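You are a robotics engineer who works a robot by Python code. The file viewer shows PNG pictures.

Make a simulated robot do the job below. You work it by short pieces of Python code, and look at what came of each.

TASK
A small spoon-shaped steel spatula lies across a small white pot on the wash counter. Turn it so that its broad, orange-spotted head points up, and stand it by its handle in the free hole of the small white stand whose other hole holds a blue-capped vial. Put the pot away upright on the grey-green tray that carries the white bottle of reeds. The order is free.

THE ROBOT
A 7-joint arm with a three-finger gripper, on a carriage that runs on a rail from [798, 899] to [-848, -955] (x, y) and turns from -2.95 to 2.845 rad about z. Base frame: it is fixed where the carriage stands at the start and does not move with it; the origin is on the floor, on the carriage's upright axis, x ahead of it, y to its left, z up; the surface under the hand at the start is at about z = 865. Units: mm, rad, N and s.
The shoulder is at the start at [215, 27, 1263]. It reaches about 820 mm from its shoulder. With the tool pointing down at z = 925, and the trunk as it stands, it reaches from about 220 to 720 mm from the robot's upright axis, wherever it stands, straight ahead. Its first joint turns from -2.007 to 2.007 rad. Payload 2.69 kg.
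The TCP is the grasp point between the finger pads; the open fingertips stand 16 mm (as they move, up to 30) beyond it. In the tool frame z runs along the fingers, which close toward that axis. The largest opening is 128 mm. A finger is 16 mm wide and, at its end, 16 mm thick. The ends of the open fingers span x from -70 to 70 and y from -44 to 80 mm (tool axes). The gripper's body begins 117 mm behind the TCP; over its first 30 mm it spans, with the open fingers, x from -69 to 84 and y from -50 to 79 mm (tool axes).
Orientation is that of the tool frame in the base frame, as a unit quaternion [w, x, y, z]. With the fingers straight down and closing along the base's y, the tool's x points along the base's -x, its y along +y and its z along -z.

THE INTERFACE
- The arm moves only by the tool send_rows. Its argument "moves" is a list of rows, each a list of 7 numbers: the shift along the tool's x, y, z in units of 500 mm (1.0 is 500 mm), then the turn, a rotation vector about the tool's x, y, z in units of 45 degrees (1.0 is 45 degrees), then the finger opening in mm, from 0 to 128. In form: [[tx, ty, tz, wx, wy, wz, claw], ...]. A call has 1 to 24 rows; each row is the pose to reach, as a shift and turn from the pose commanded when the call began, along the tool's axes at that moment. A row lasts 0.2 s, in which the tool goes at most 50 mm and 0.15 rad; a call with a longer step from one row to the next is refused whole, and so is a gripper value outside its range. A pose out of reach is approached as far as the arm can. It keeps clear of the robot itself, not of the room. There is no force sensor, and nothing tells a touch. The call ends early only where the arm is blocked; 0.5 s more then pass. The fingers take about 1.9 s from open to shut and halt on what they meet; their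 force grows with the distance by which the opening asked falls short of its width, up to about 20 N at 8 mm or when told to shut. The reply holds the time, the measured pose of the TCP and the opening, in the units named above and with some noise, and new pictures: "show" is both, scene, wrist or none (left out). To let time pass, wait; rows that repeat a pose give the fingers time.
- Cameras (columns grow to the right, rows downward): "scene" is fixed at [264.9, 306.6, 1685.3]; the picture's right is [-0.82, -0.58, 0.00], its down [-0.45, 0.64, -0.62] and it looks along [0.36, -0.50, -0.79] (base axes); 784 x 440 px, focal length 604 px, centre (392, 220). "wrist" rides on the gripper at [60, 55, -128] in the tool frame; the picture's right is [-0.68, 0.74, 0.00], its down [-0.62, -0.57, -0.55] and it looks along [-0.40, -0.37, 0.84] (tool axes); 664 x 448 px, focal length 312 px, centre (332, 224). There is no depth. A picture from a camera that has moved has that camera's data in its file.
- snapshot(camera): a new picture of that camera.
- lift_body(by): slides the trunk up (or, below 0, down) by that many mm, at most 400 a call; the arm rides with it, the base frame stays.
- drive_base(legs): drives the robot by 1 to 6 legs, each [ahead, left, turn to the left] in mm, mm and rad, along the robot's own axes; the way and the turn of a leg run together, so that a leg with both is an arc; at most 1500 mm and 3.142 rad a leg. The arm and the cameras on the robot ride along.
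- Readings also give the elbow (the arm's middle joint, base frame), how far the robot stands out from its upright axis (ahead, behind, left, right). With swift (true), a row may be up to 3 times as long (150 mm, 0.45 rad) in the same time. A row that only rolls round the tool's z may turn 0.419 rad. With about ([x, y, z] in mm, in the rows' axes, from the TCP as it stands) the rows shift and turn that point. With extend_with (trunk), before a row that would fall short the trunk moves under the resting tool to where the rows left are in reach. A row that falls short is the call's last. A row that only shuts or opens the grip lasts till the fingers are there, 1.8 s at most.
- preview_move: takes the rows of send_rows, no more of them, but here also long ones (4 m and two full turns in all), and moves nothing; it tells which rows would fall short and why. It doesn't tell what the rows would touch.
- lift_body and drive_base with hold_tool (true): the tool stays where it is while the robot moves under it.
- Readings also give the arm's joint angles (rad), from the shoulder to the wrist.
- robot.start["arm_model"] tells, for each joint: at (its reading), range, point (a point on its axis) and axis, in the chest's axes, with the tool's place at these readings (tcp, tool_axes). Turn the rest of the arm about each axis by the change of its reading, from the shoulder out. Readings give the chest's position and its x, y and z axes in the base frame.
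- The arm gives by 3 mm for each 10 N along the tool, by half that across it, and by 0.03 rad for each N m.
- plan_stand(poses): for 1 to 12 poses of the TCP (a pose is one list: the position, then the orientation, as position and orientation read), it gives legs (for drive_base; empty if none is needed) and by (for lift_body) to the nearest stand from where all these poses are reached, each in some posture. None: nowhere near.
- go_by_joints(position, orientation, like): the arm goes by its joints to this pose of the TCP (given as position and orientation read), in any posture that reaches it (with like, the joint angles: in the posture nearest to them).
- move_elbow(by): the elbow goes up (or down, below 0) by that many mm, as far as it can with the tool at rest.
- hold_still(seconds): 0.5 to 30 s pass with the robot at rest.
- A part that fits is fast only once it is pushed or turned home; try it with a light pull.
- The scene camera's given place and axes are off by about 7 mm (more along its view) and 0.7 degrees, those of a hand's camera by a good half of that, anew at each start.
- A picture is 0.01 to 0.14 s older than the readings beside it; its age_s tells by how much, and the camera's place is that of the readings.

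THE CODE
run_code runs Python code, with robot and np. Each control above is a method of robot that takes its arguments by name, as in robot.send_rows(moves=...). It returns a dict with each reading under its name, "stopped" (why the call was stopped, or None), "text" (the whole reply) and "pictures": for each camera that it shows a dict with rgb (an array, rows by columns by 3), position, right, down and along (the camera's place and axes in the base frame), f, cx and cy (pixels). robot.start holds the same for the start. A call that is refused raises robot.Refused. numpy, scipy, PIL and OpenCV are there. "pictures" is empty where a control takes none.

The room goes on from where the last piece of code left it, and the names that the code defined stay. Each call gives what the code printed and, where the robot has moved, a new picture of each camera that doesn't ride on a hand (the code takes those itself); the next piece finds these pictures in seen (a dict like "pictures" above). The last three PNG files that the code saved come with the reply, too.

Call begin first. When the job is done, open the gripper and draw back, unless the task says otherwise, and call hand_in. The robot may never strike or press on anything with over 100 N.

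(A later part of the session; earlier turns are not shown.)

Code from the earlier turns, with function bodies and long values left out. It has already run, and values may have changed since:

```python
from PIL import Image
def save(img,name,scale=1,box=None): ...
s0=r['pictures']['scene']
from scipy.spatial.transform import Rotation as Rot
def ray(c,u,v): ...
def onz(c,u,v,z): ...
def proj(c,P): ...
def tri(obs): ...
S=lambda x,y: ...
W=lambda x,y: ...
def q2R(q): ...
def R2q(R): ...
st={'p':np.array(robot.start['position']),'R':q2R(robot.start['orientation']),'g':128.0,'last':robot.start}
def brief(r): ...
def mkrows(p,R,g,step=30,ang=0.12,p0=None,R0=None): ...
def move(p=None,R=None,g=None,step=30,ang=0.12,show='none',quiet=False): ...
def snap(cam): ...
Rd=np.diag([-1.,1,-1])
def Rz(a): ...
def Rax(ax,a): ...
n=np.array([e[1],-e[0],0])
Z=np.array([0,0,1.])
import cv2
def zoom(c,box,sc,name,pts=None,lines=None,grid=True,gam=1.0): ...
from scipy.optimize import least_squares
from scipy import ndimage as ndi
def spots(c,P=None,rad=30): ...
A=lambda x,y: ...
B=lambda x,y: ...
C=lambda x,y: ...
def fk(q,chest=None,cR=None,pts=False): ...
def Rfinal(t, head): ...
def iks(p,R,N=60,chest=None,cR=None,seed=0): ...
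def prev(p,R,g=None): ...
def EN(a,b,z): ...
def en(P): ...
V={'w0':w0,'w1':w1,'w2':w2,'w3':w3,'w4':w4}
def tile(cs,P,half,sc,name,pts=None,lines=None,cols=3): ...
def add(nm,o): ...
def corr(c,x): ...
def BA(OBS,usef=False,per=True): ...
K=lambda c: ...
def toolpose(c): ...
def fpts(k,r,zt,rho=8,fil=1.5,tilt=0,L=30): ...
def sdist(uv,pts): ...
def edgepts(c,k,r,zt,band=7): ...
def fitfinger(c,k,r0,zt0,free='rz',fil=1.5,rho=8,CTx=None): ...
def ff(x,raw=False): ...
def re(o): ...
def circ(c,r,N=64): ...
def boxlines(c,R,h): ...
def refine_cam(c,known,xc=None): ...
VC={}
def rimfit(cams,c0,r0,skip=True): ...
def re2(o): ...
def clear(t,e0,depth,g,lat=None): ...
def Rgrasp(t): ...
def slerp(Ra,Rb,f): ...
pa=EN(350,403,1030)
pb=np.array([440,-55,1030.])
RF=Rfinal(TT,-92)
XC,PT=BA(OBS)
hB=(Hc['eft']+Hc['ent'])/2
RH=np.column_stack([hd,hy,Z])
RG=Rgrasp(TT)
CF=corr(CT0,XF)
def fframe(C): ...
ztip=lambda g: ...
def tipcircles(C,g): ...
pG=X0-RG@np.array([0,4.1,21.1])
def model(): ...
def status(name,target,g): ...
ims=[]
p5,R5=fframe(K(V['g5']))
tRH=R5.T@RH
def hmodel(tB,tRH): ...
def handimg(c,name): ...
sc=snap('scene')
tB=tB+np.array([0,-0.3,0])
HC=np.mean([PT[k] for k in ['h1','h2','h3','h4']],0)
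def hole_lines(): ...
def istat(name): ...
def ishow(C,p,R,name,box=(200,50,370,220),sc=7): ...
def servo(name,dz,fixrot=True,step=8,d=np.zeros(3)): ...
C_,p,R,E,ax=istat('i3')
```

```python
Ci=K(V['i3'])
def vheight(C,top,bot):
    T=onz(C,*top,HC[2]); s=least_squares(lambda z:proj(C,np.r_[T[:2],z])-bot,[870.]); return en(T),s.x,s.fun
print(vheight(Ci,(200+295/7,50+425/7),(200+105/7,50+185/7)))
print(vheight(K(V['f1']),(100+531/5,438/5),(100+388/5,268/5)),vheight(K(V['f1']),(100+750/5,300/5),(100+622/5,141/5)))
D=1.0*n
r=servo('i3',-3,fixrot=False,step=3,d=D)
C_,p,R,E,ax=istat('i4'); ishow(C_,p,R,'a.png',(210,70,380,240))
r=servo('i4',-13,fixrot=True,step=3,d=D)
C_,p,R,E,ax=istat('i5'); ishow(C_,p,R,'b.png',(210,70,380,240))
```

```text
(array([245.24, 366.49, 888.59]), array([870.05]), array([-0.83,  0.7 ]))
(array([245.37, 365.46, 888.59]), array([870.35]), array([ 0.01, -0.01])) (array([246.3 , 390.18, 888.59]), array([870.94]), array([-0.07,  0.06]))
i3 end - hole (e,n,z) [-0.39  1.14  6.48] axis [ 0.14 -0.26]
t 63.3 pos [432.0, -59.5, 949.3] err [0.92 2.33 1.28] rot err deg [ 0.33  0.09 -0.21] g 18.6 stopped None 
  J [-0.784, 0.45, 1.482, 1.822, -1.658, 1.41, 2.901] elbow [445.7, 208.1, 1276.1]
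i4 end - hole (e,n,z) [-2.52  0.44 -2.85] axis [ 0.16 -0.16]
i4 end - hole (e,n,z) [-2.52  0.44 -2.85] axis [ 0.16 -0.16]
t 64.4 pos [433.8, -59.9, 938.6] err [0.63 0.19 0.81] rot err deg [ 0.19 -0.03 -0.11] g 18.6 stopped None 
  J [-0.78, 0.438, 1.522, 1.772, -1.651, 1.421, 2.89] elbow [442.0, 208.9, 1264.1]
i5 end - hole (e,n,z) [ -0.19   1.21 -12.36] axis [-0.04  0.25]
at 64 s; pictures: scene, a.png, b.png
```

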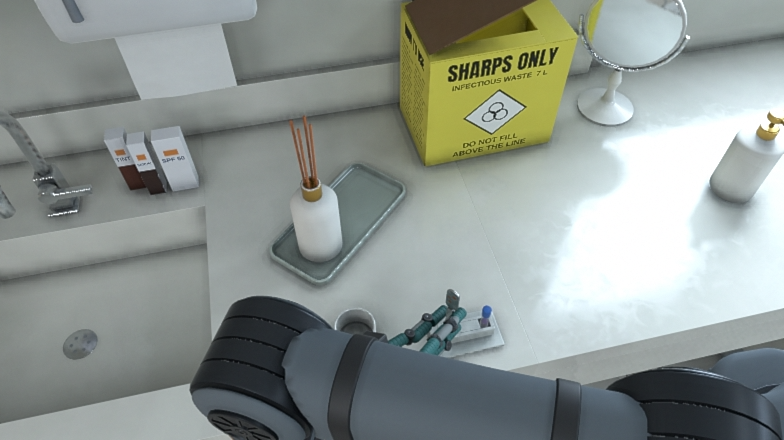

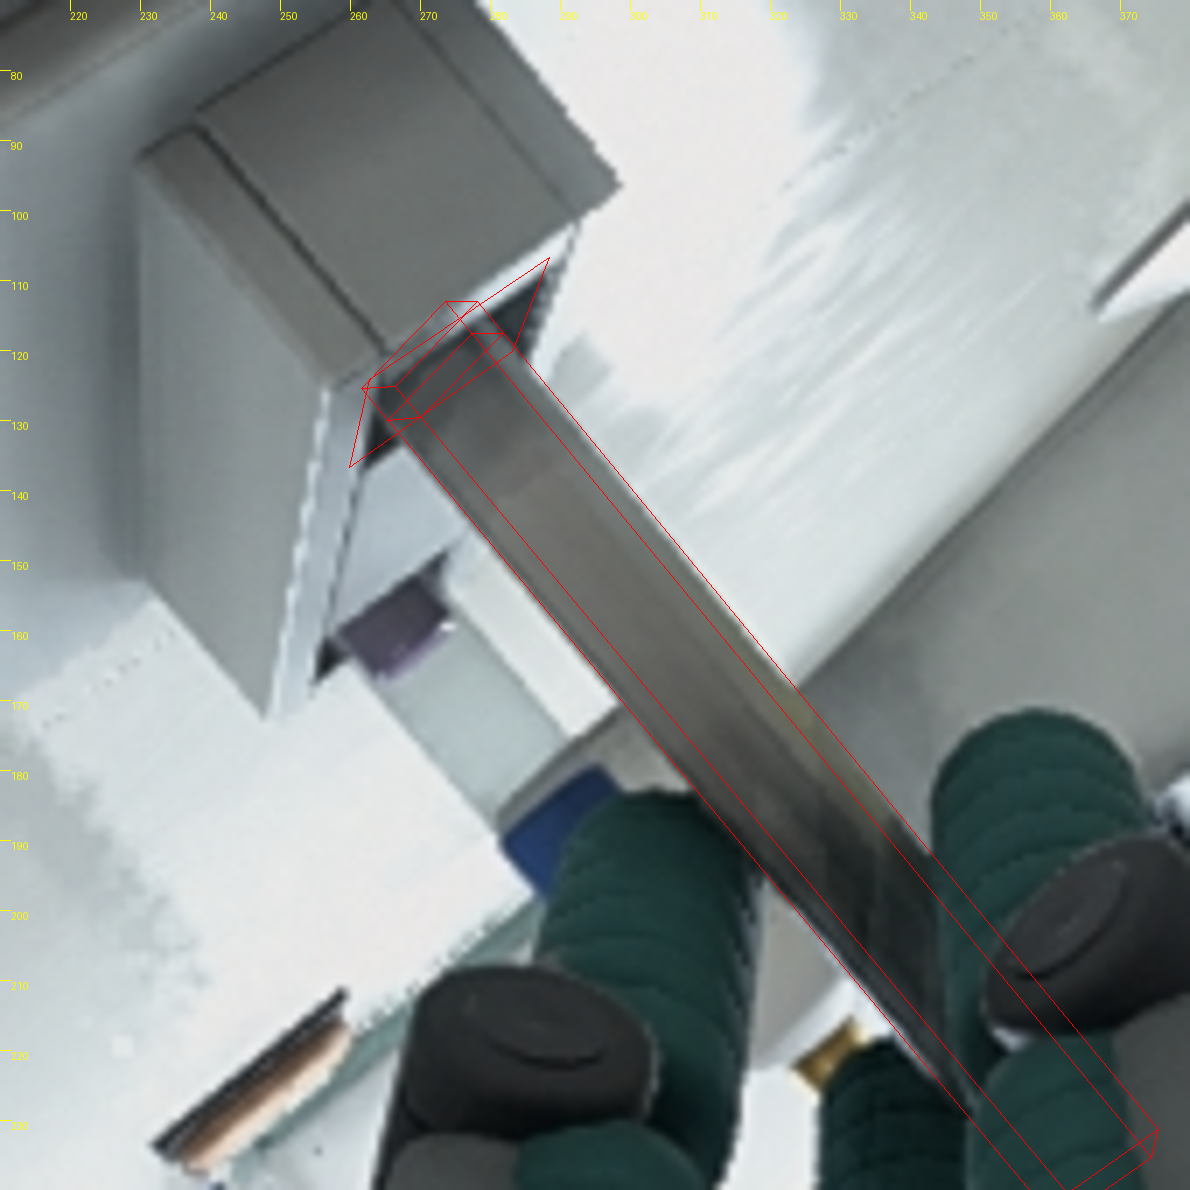

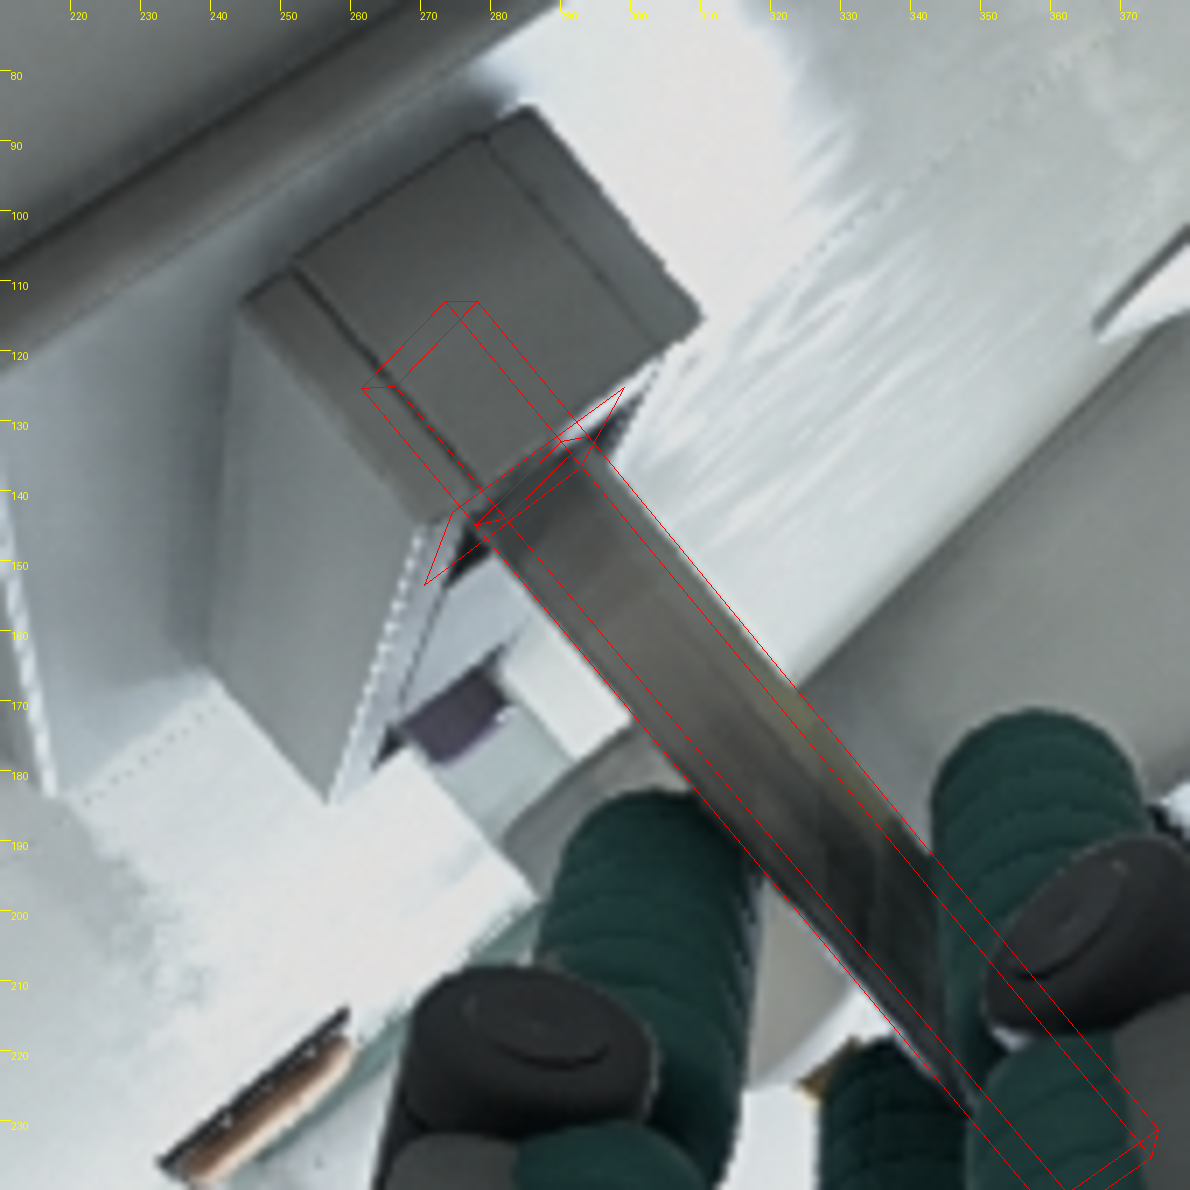

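```python
r=servo('i5',-16.5,fixrot=False,step=2,d=D)
C_,p,R,E,ax=istat('i6')
r=move(p=st['p']-(E[2]-(HC[2]-18.3))*Z,step=1)
C_,p,R,E,ax=istat('i7'); ishow(C_,p,R,'a.png',(210,70,380,240))
print(st['p']-p)
```

```text
i5 end - hole (e,n,z) [ -0.19   1.21 -12.36] axis [-0.04  0.25]
t 65.2 pos [433.2, -57.5, 934.6] err [0.06 2.31 0.96] rot err deg [ 0.31 -0.05  0.  ] g 18.6 stopped None 
  J [-0.778, 0.435, 1.536, 1.752, -1.648, 1.421, 2.885] elbow [441.8, 205.2, 1258.9]
i6 end - hole (e,n,z) [  1.36  -0.58 -19.17] axis [-0.14  0.17]
t 65.7 pos [434.6, -57.8, 935.3] err [1.46 2.01 0.79] rot err deg [ 0.24 -0.11  0.05] g 18.6 stopped None 
  J [-0.778, 0.436, 1.531, 1.759, -1.649, 1.419, 2.889] elbow [444.0, 209.9, 1258.8]
i7 end - hole (e,n,z) [  0.72  -0.77 -17.04] axis [0.09 0.21]
[-0.34 -2.57  0.68]
at 66 s; pictures: scene, a.png
```

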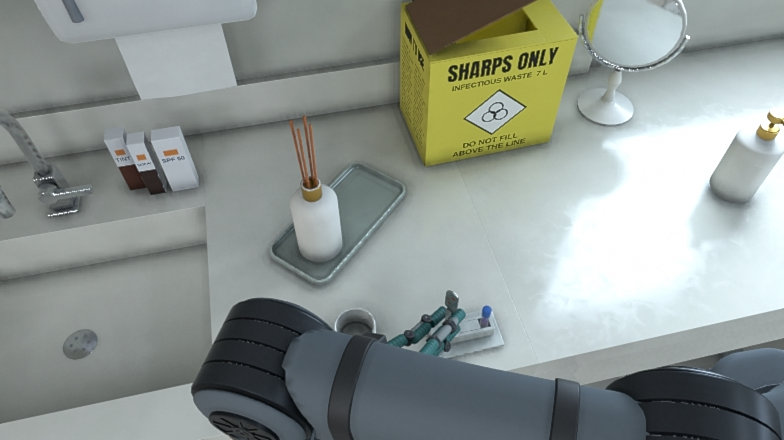

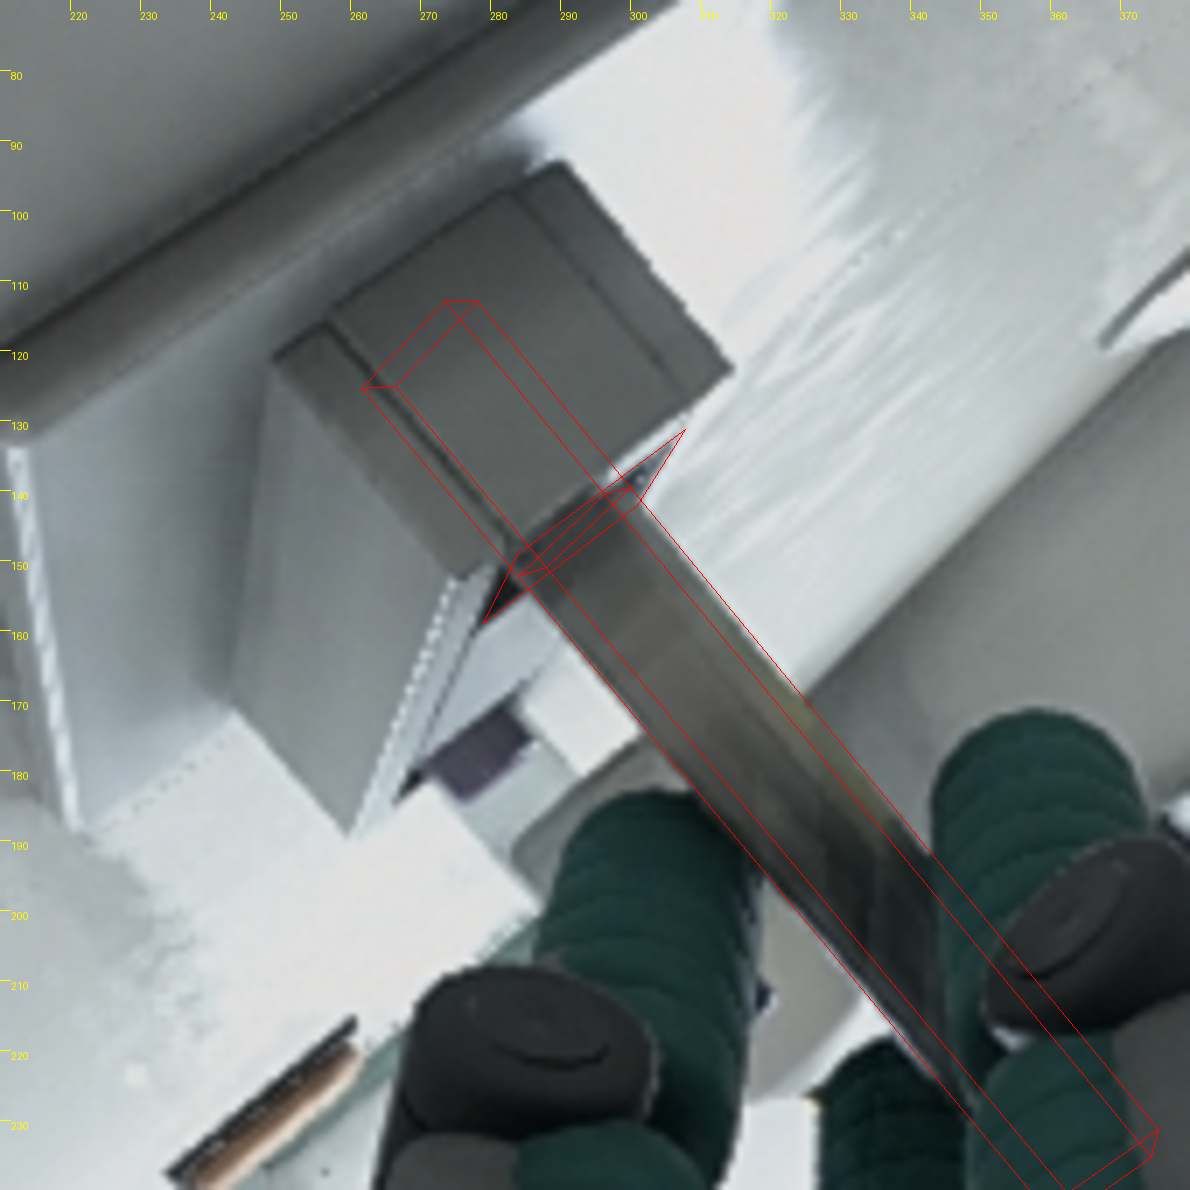

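```python
def shift(a,b,box=(250,88,320,128)):
    A_=cv2.cvtColor(a['rgb'],cv2.COLOR_RGB2GRAY).astype(np.float32); B_=cv2.cvtColor(b['rgb'],cv2.COLOR_RGB2GRAY).astype(np.float32)
    m=np.zeros(A_.shape,np.uint8); m[box[1]:box[3],box[0]:box[2]]=1
    yy,xx=np.nonzero(m)
    s=least_squares(lambda d:ndi.map_coordinates(ndi.gaussian_filter(B_,1.2),[yy+d[1],xx+d[0]],order=1)*(1+d[2]/100)-ndi.gaussian_filter(A_,1.2)[yy,xx],[0.01,0.01,0],diff_step=None,x_scale=1)
    return s.x[:2]
Cc=K(V['i7']); Pc=EN(245.3,390,880); J=np.column_stack([proj(Cc,Pc-d)-proj(Cc,Pc) for d in (np.array([1.,0,0]),Z)]); print(J)
print('i6',np.linalg.solve(J,shift(V['i7'],V['i6'])))
for k in range(2):
    r=move(p=st['p']-1.0*Z,step=1)
    C_,p,R,E,ax=istat('j%d'%k); print('  true shift x,z',np.linalg.solve(J,shift(V['i7'],V['j%d'%k])),'handle px',shift(V['i7'],V['j%d'%k],(305,150,325,170)))
ishow(C_,p,R,'a.png',(210,70,380,240))
```

```text
[[-1.43 -1.35]
 [ 1.45 -1.65]]
i6 [-0.21 -0.49]
t 66.2 pos [433.1, -58.9, 934.2] err [-0.04  0.91  0.69] rot err deg [ 0.19 -0.16 -0.01] g 18.6 stopped None 
  J [-0.78, 0.436, 1.536, 1.759, -1.649, 1.419, 2.892] elbow [442.9, 207.5, 1259.1]
j0 end - hole (e,n,z) [ -0.46  -0.48 -18.07] axis [-0.04  0.33]
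  true shift x,z [-1.11 -0.86] handle px [-0.02  0.06]
t 66.6 pos [432.5, -57.3, 933.4] err [-0.64  2.51  0.89] rot err deg [ 0.13  0.04 -0.16] g 18.6 stopped None 
  J [-0.78, 0.435, 1.539, 1.751, -1.646, 1.421, 2.885] elbow [445.9, 208.2, 1255.1]
j1 end - hole (e,n,z) [  0.76  -1.15 -19.48] axis [-0.08  0.13]
  true shift x,z [-1.45 -1.27] handle px [0.   0.04]
at 67 s; pictures: scene, a.png
```

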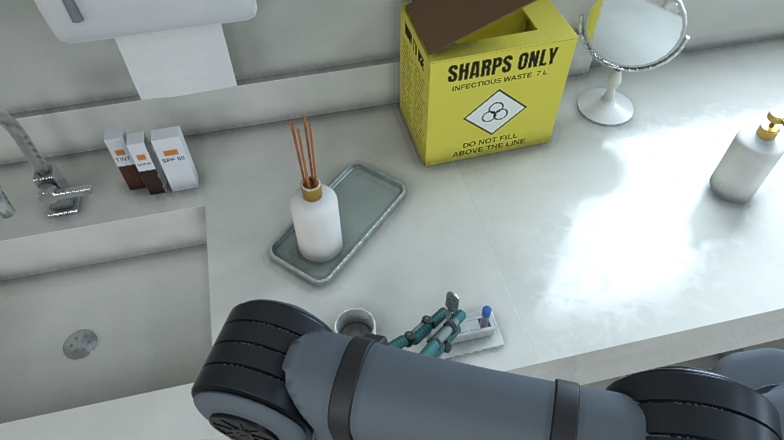

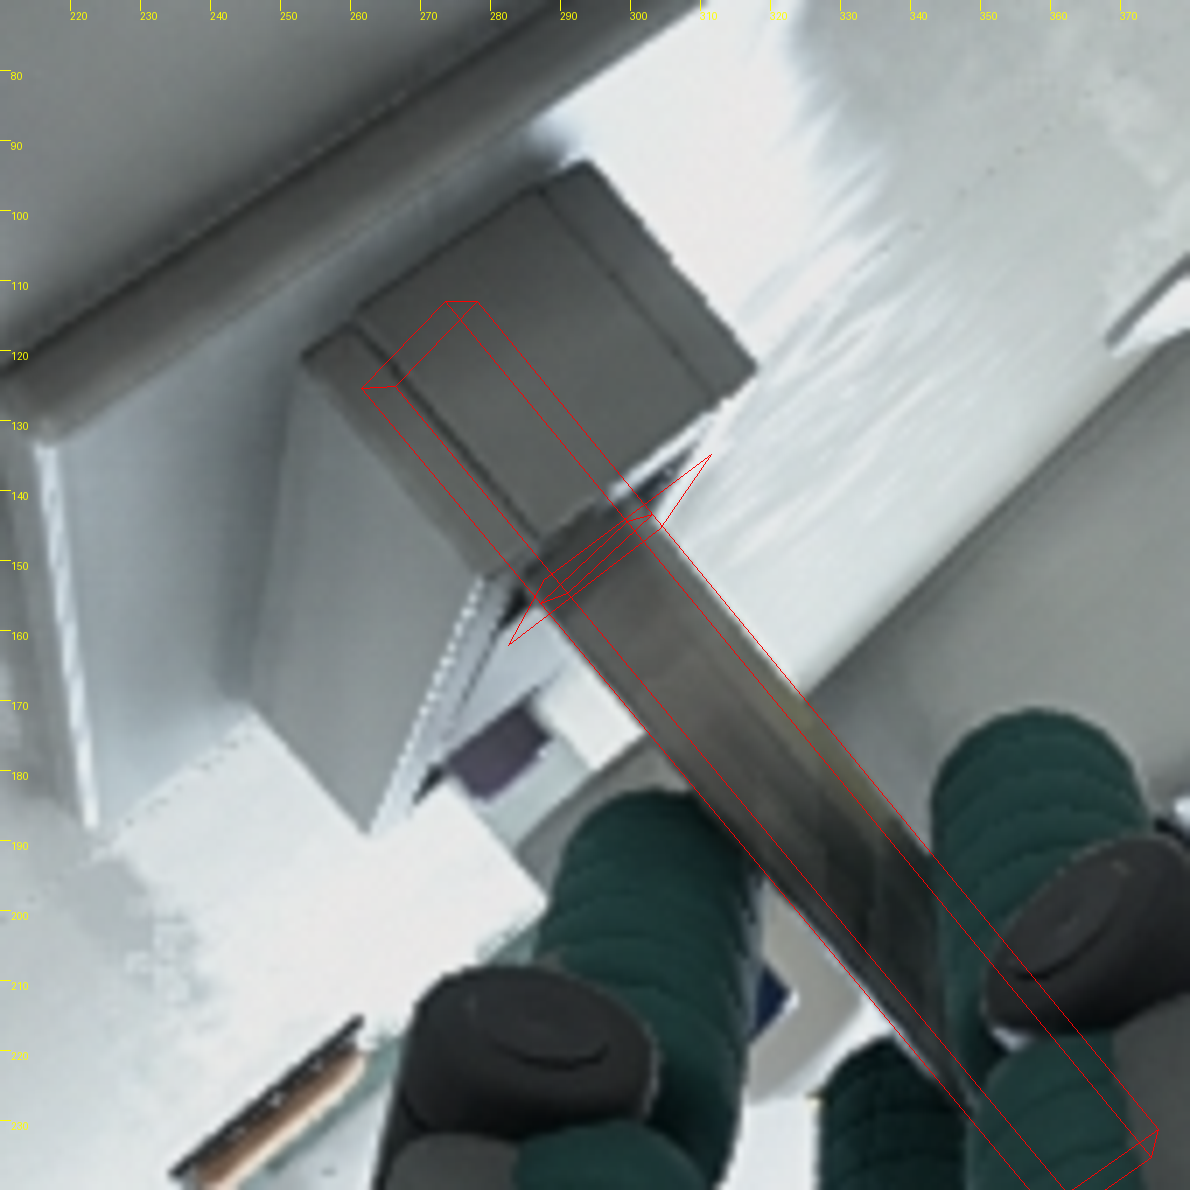

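```python
r=move(p=st['p']-0.8*Z,step=1)
C_,p,R,E,ax=istat('j2'); print('  true shift x,z',np.linalg.solve(J,shift(V['i7'],V['j2'])),'handle px',shift(V['i7'],V['j2'],(305,150,325,170)))
```

```text
t 66.8 pos [432.4, -57.3, 933.3] err [-0.74  2.51  1.59] rot err deg [ 0.13 -0.09 -0.06] g 18.6 stopped None 
  J [-0.78, 0.433, 1.541, 1.751, -1.646, 1.421, 2.887] elbow [445.9, 208.2, 1255.1]
j2 end - hole (e,n,z) [  0.91  -1.1  -19.56] axis [-0.01  0.21]
  true shift x,z [-1.19 -1.7 ] handle px [0.01 0.01]
at 67 s; pictures: scene
```

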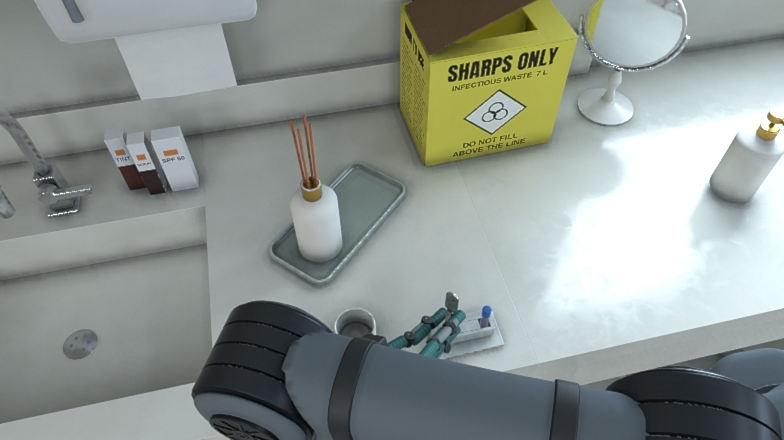

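```python
r=robot.send_rows(moves=[[0,0,0,0,0,0,g] for g in (12,16,19.5,23)],show='none'); st['g']=23; brief(r)
r=robot.hold_still(seconds=1.0)
C_,p,R,E,ax=istat('k0'); print('  true shift x,z',np.linalg.solve(J,shift(V['i7'],V['k0'])))
ishow(C_,p,R,'a.png',(210,70,400,260),6)
sc=snap('scene'); zoom(sc,(400,270,520,370),9,'b.png')
```

```text
t 68.2 pos [433.1, -58.4, 932.1] err [-0.04  1.41  0.39] rot err deg [ 0.26  0.13 -0.03] g 23.3 stopped None 
  J [-0.778, 0.433, 1.541, 1.749, -1.646, 1.417, 2.883] elbow [444.4, 207.2, 1253.8]
k0 end - hole (e,n,z) [  0.59  -0.32 -20.37] axis [-0.02  0.01]
  true shift x,z [-1.38 -3.1 ]
at 69 s; pictures: scene, a.png, b.png
```

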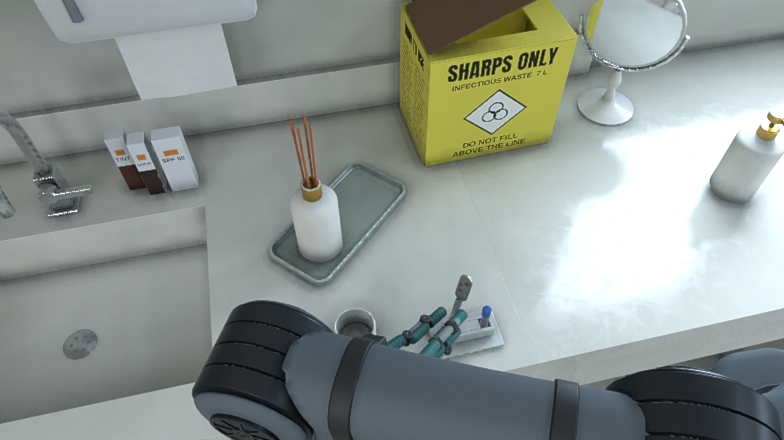

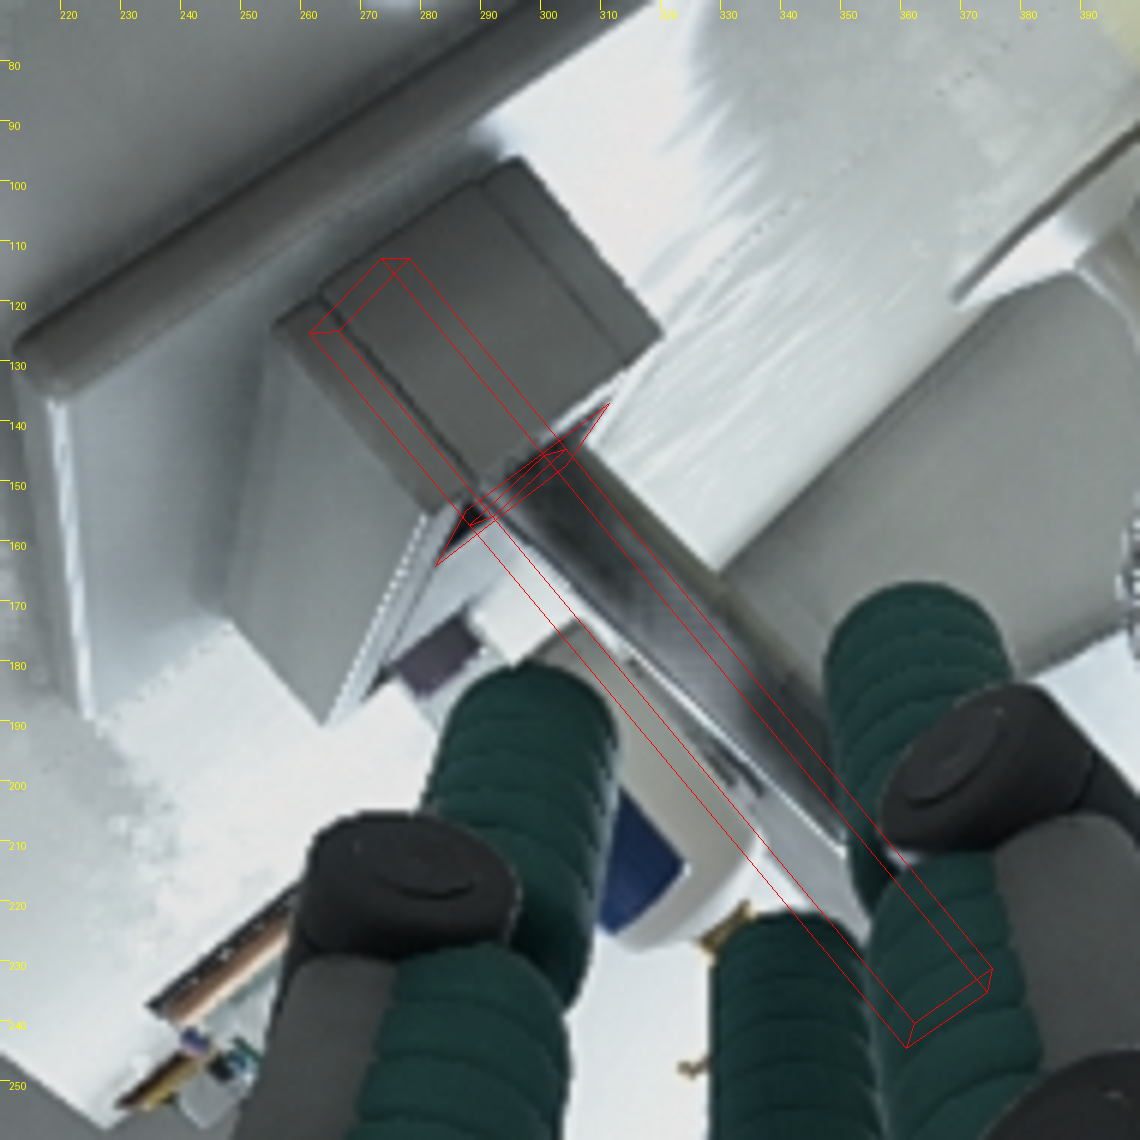

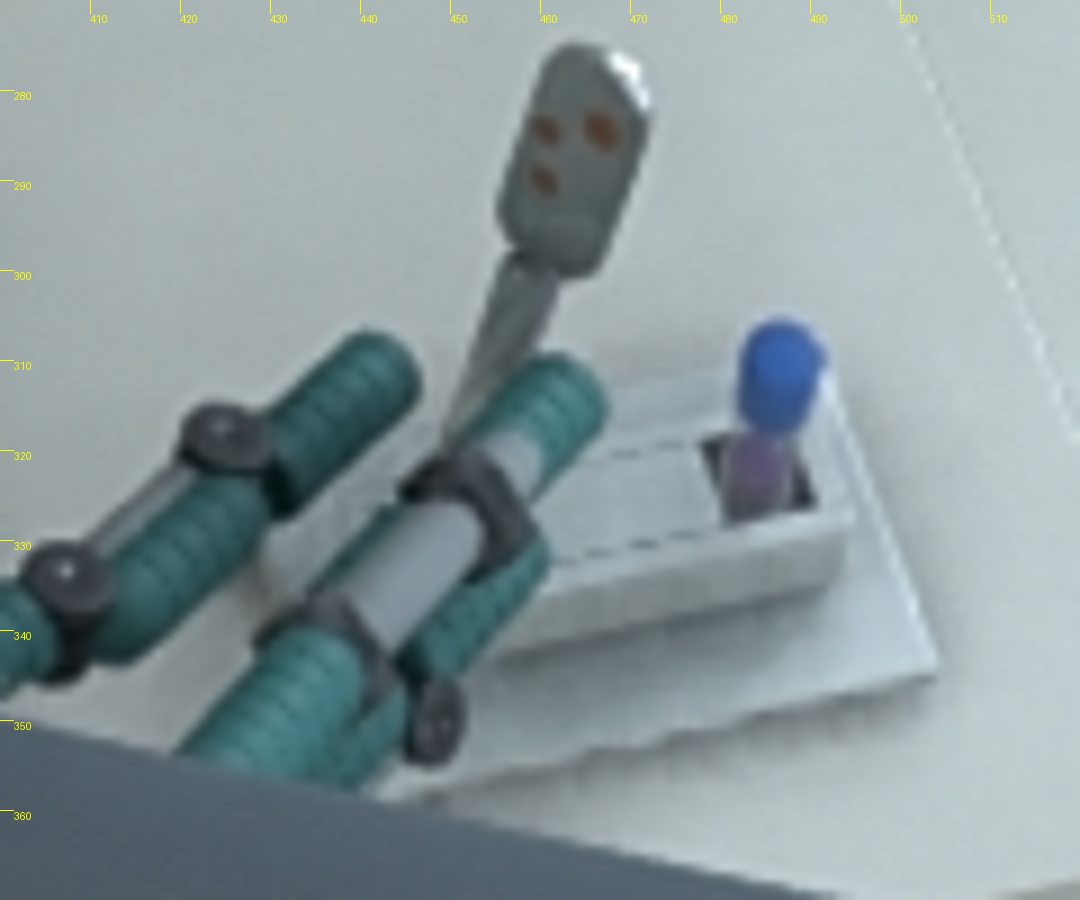

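```python
r=move(g=45)
hdir=np.array([np.cos(np.radians(-92)),np.sin(np.radians(-92)),0])
r=move(p=st['p']-30*hdir+15*Z,step=10)
r=move(p=st['p']-15*hdir+25*Z,step=15)
r=move(g=100)
V['m0']=snap('wrist'); save(V['m0']['rgb'],'a.png',2)
r=move(p=st['p']+60*Z,step=20)
V['m1']=snap('wrist'); save(V['m1']['rgb'],'b.png',2)
```

```text
t 70.0 pos [433.1, -58.3, 932.2] err [-0.04  1.51  0.49] rot err deg [ 0.26  0.13 -0.03] g 45.0 stopped None 
  J [-0.778, 0.433, 1.541, 1.749, -1.646, 1.417, 2.883] elbow [444.4, 207.2, 1253.8]
t 71.2 pos [433.5, -26.8, 947.8] err [-0.69  3.03  1.09] rot err deg [0.37 0.11 0.09] g 45.0 stopped None 
  J [-0.824, 0.407, 1.487, 1.745, -1.559, 1.433, 2.817] elbow [430.5, 233.5, 1272.8]
t 72.1 pos [435.9, -12.6, 973.0] err [1.19 2.24 1.29] rot err deg [0.37 0.11 0.09] g 45.0 stopped None 
  J [-0.845, 0.396, 1.401, 1.792, -1.52, 1.45, 2.775] elbow [426.0, 244.3, 1296.4]
t 73.0 pos [436.2, -11.7, 973.0] err [1.49 3.14 1.29] rot err deg [ 0.13  0.04 -0.16] g 99.8 stopped None 
  J [-0.845, 0.394, 1.407, 1.787, -1.52, 1.456, 2.775] elbow [424.9, 241.2, 1296.8]
t 74.3 pos [436.0, -11.8, 1033.0] err [1.29 3.04 1.29] rot err deg [0.42 0.06 0.02] g 99.8 stopped None 
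  J [-0.85, 0.401, 1.197, 1.957, -1.517, 1.475, 2.73] elbow [415.3, 243.1, 1354.1]
at 74 s; pictures: scene, a.png, b.png
```

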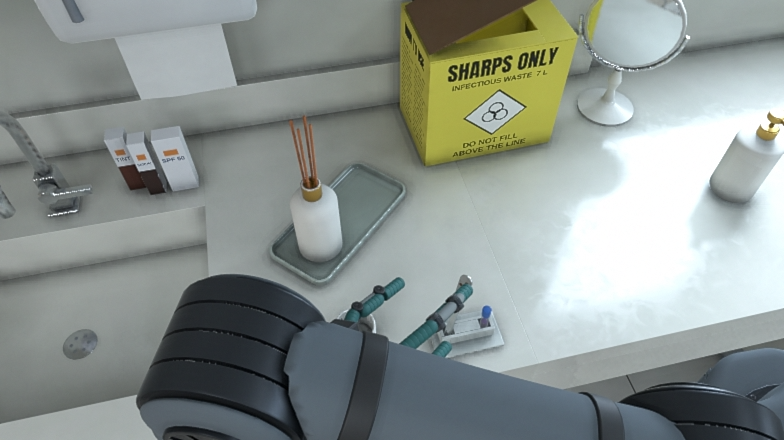

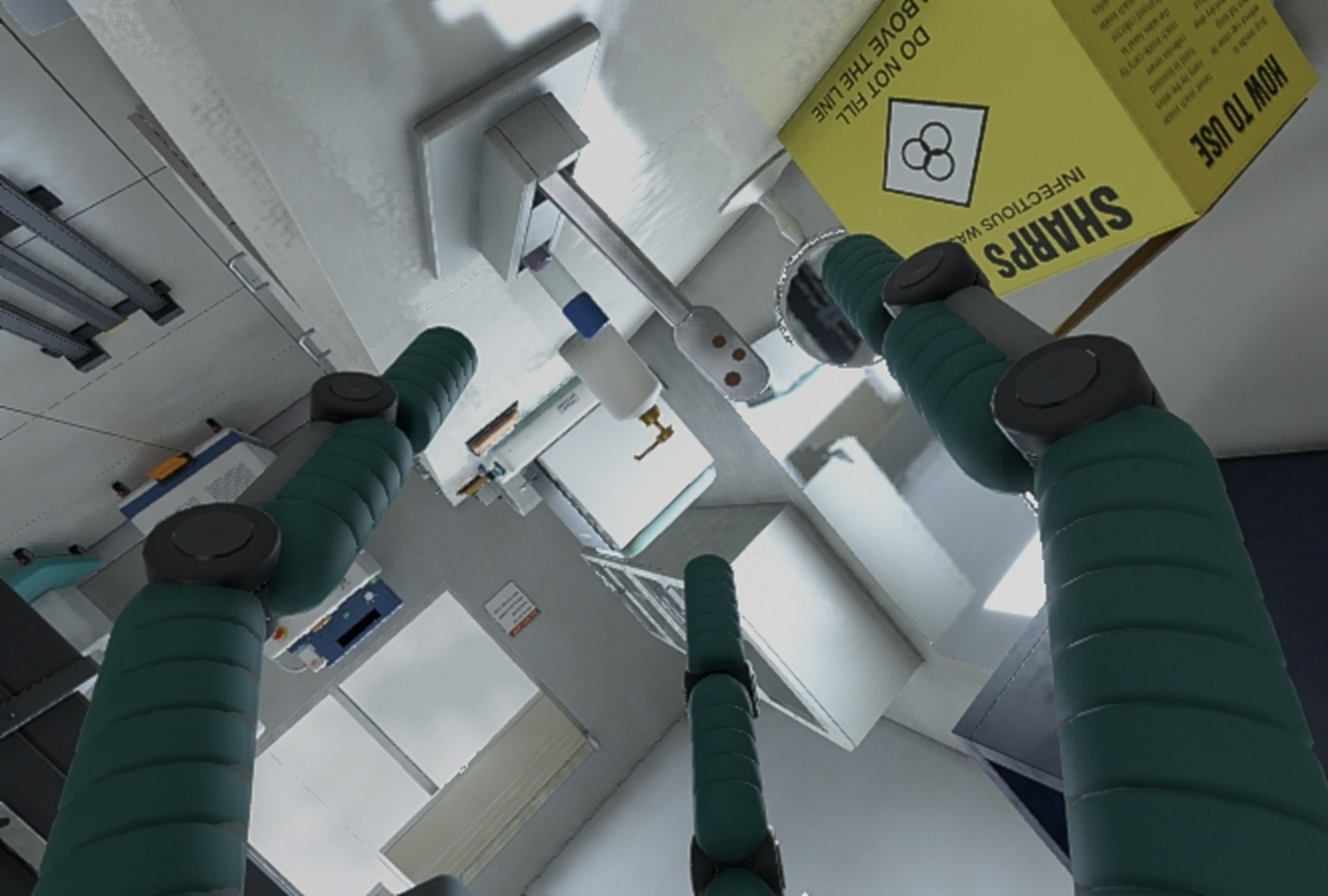

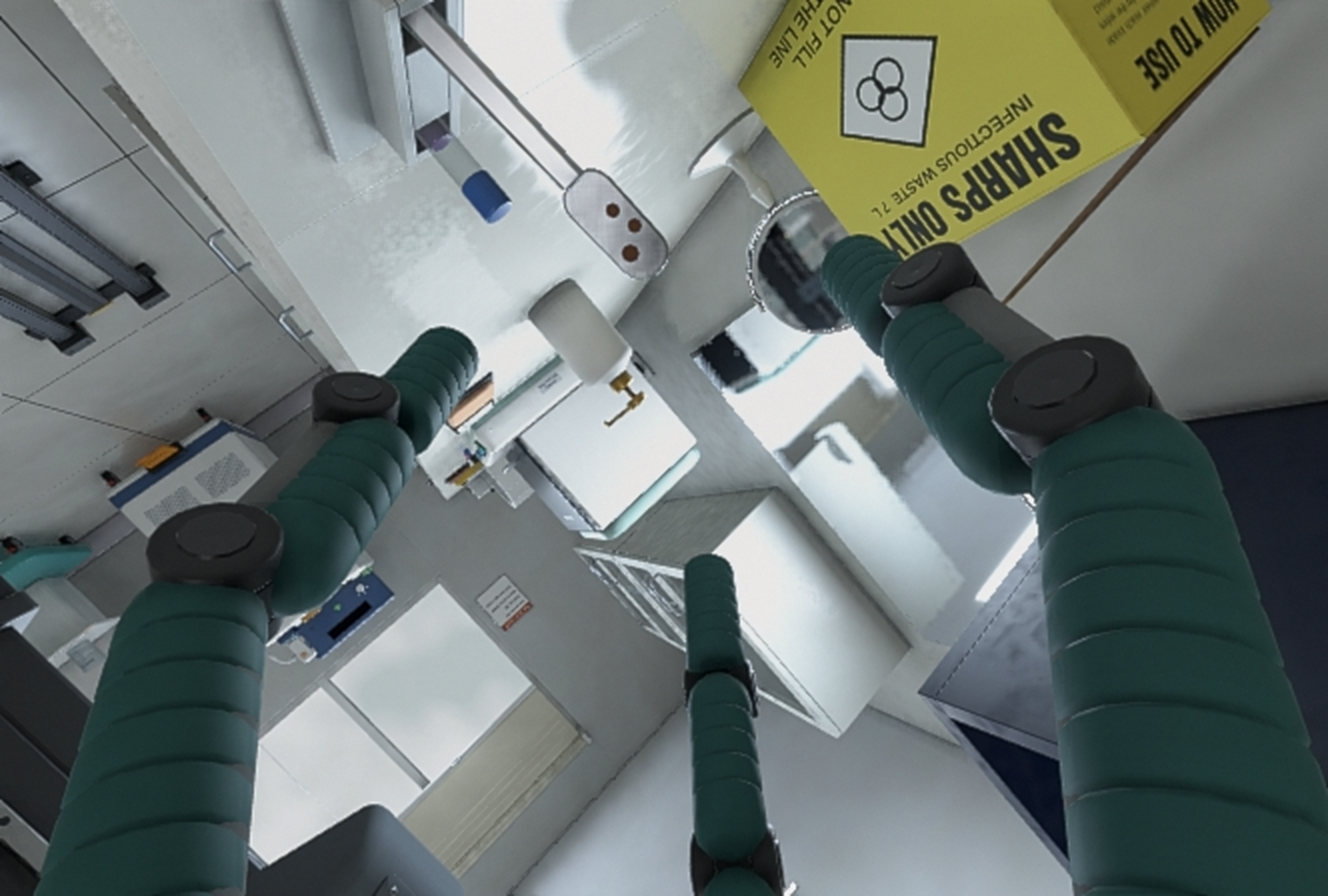

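```python
r=move(g=60)
p_a=st['p'].copy(); p_b=EN(366,395,1085); RP=Rz(-100)@Rd
for f in (.25,.5,.75,1):
    r=move(p=p_a+(p_b-p_a)*min(1,f*1.0)+30*Z*np.sin(np.pi*f),R=slerp(RF,RP,f),ang=0.08)
    if r['stopped']: break
r=move(g=128)
V['m2']=snap('wrist'); save(V['m2']['rgb'],'a.png',2)
sc2=snap('scene')
for k in ['m0','m1','m2']: print(k,np.array(spots(K(V[k]),np.array([440,-110,975.]),40)))
for nm,o in [('box corner',[(VC['w0'],362/2,602/2),(VC['w1'],392/2,738/2),(VC['w3'],430/2,515/2),(VC['w4'],555/2,783/2)]),('box back corner',[(VC['w0'],413/2,710/2),(VC['w3'],495/2,577/2)]),('box top corner',[(VC['w3'],374/2,862/2),(K(V['m0']),1197/2,216/2),(K(V['m1']),1144/2,138/2)]),('box other',[(VC['w4'],208/2,793/2),(K(V['m0']),779/2,133/2),(K(V['m1']),738/2,88/2)]),('reed',[(VC['w0'],495/2,846/2),(s0,305,115)]),('neck',[(VC['w0'],545/2,628/2),(s0,311,185)])]:
    print(nm,*tri(o))
for k,l in [('w0',[(402,565),(578,402),(678,487),(500,630)]),('w1',[(445,700),(715,505),(838,605),(570,773)]),('w4',[(622,745),(955,555),(1057,655)])]:
    print(k,[onz(VC[k],u/2,v/2,877)[:2] for u,v in l])
```

```text
t 75.2 pos [435.6, -12.0, 1032.9] err [0.89 2.84 1.19] rot err deg [0.42 0.06 0.02] g 60.4 stopped None 
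  J [-0.85, 0.401, 1.199, 1.958, -1.517, 1.475, 2.731] elbow [415.3, 243.1, 1354.1]
t 76.5 pos [462.3, -6.8, 1067.7] err [1.66 2.41 1.45] rot err deg [0.31 0.24 0.17] g 60.4 stopped None 
  J [-0.806, 0.478, 0.827, 2.08, -1.382, 1.223, 2.567] elbow [391.9, 191.4, 1452.4]
t 77.7 pos [487.0, -1.5, 1088.1] err [ 0.42  2.08 -0.25] rot err deg [ 0.38 -0.01  0.2 ] g 60.4 stopped None 
  J [-0.712, 0.531, 0.569, 2.086, -1.107, 1.007, 2.271] elbow [360.0, 137.4, 1504.7]
t 79.1 pos [513.4, 4.5, 1094.4] err [0.89 2.45 1.51] rot err deg [ 0.35  0.06 -0.05] g 60.4 stopped None 
  J [-0.553, 0.532, 0.463, 2.03, -0.691, 0.864, 1.869] elbow [353.2, 86.4, 1523.7]
t 80.4 pos [540.1, 10.2, 1087.2] err [1.66 2.52 2.2 ] rot err deg [ 0.31 -0.19  0.18] g 60.4 stopped None 
  J [-0.36, 0.501, 0.464, 1.988, -0.201, 0.799, 1.388] elbow [366.3, 32.4, 1522.6]
t 81.5 pos [539.8, 10.4, 1086.9] err [1.36 2.72 1.9 ] rot err deg [ 0.31 -0.19  0.18] g 128.4 stopped None 
  J [-0.36, 0.501, 0.466, 1.99, -0.199, 0.796, 1.388] elbow [366.3, 32.4, 1522.6]
m0 [[366.43 189.61  22.  ]
 [369.5  177.36  12.  ]
 [359.52 170.99  16.  ]]
m1 [[315.28 126.62  34.  ]
 [317.34 112.71  19.  ]
 [306.62 105.31  19.  ]]
m2 [[363.57 299.08  23.  ]
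 [367.41 289.9   11.  ]
 [363.3  284.03  10.  ]]
box corner [ 657.   -351.71  866.04] [[0.1, -0.3], [-0.1, 0.6], [0.1, -0.2], [-0.2, 0.1]]
box back corner [ 787.16 -451.3   871.16] [[-0.3, 0.1], [0.3, -0.1]]
box top corner [ 661.64 -356.26 1098.39] [[-0.3, -0.6], [0.5, -0.2], [0.3, 0.4]]
box other [ 501.69 -546.21  864.86] [[0.3, 1.2], [-1.2, 1.1], [0.2, -1.2]]
reed [ 710.84 -124.03 1135.68] [[0.5, 0.4], [0.4, 0.2]]
neck [ 705.4  -109.93 1010.18] [[0.5, 0.7], [0.6, 0.6]]
w0 [array([ 651.4 , -272.21]), array([643.07, -35.53]), array([752.8 , -32.73]), array([ 765.33, -274.14])]
w1 [array([ 647.66, -271.35]), array([642.34, -37.56]), array([746.56, -31.82]), array([ 761.48, -273.86])]
w4 [array([ 643.94, -272.04]), array([640.33, -39.88]), array([746.36, -34.62])]
at 82 s; pictures: scene, a.png
```

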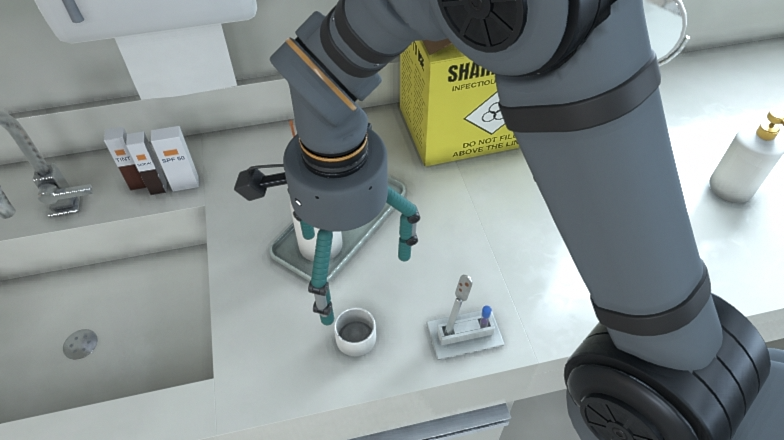

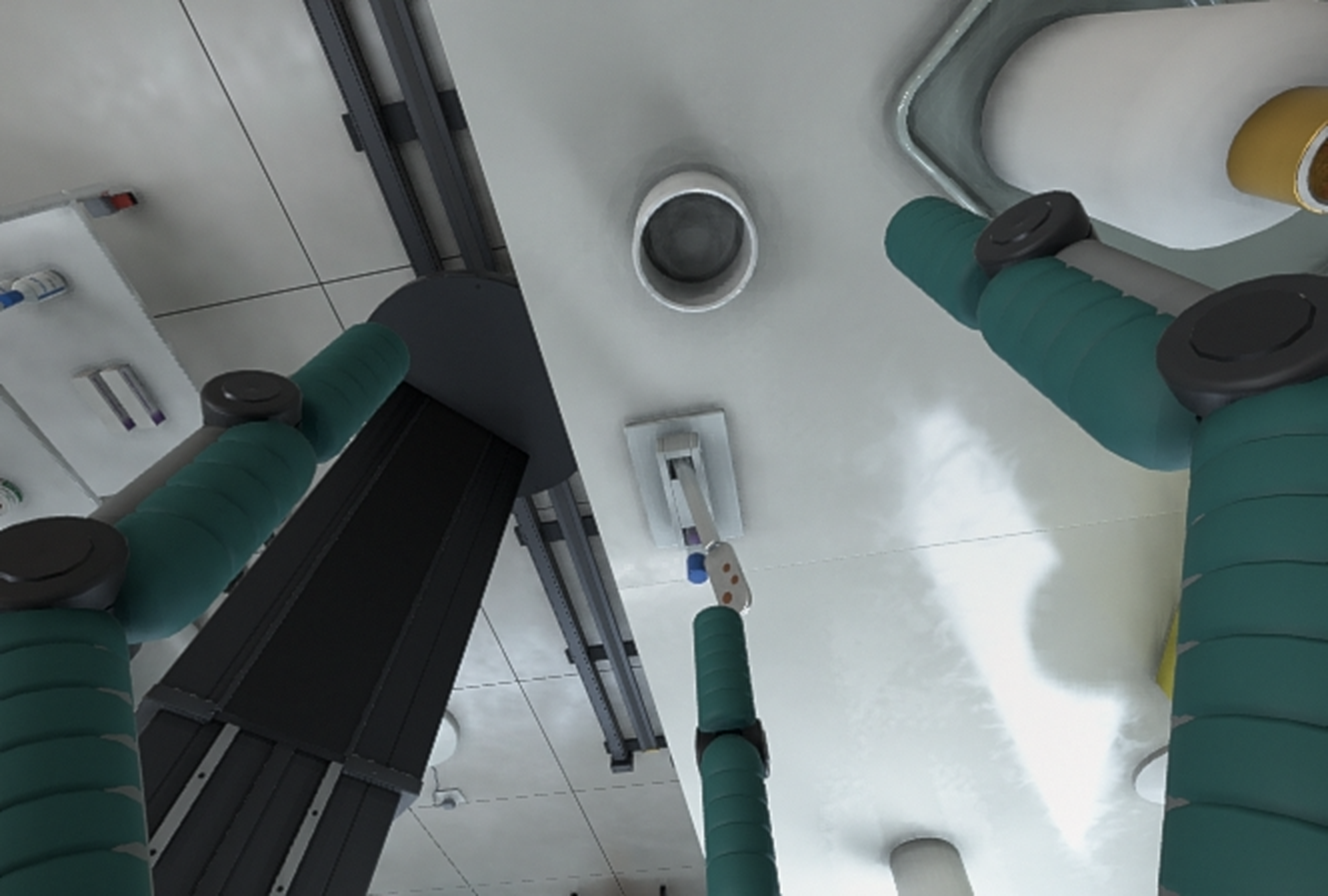

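```python
SP={k:spots(K(V[k]),np.array([440,-110,975.]),40) for k in ['m0','m1','m2']}
Q=np.array([tri([(K(V[k]),SP[k][i][0],SP[k][i][1]) for k in SP])[0] for i in range(3)]); print(Q)
Q0=np.array([PT['s%d'%i] for i in range(3)]); L0=(Q0-hB)@RH; print(L0)
# rigid fit with the handle's end on the hole's floor
def lean(Q):
    def f(x):
        R=Rot.from_rotvec(x[3:]).as_matrix()@Rfinal(0,-92)@np.diag([1,1,-1.])@np.diag([1,-1,1.])*1
        return np.r_[(L0*[1,-1,1]@R.T+x[:3]-Q).ravel()/.4,(x[:2]-HC[:2])/3,(x[2]-871)/1]
    s=least_squares(f,np.r_[HC[:2],871,0.2,0,0]); return s
d=Q.mean(0)-np.r_[HC[:2],HC[2]]; print('spots rel. hole top',d,'dist from end',np.linalg.norm(L0.mean(0)),'lean approx',np.degrees(np.arctan2(np.hypot(*d[:2])-1.7-3,d[2])))
# bottle
for nm,o in [('neck',[(VC['w0'],545/2,628/2),(VC['w1'],690/2,900/2)])]: pass
zoom(VC['w0'],(190,190,350,435),5,'a.png')
bc=np.array([697,-97,873.])
def cyl(c,r,z): 
    th=np.linspace(0,2*np.pi,49); return np.column_stack([c[0]+r*np.cos(th),c[1]+r*np.sin(th),0*th+z])
zoom(VC['w4'],(290,250,560,448),5,'b.png',lines=[cyl(bc,33,873),cyl([705,-215],30,873)])
```

```text
[[ 434.67 -112.23  975.19]
 [ 442.73 -111.13  969.17]
 [ 440.66 -108.22  960.67]]
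[[-110.22   -3.32    0.3 ]
 [-104.2     4.71    0.33]
 [ -95.18    2.75    0.2 ]]
spots rel. hole top [  2.43 -30.72  79.75] dist from end 103.20958241397715 lean approx 18.1326110871859
at 82 s; pictures: a.png, b.png
```

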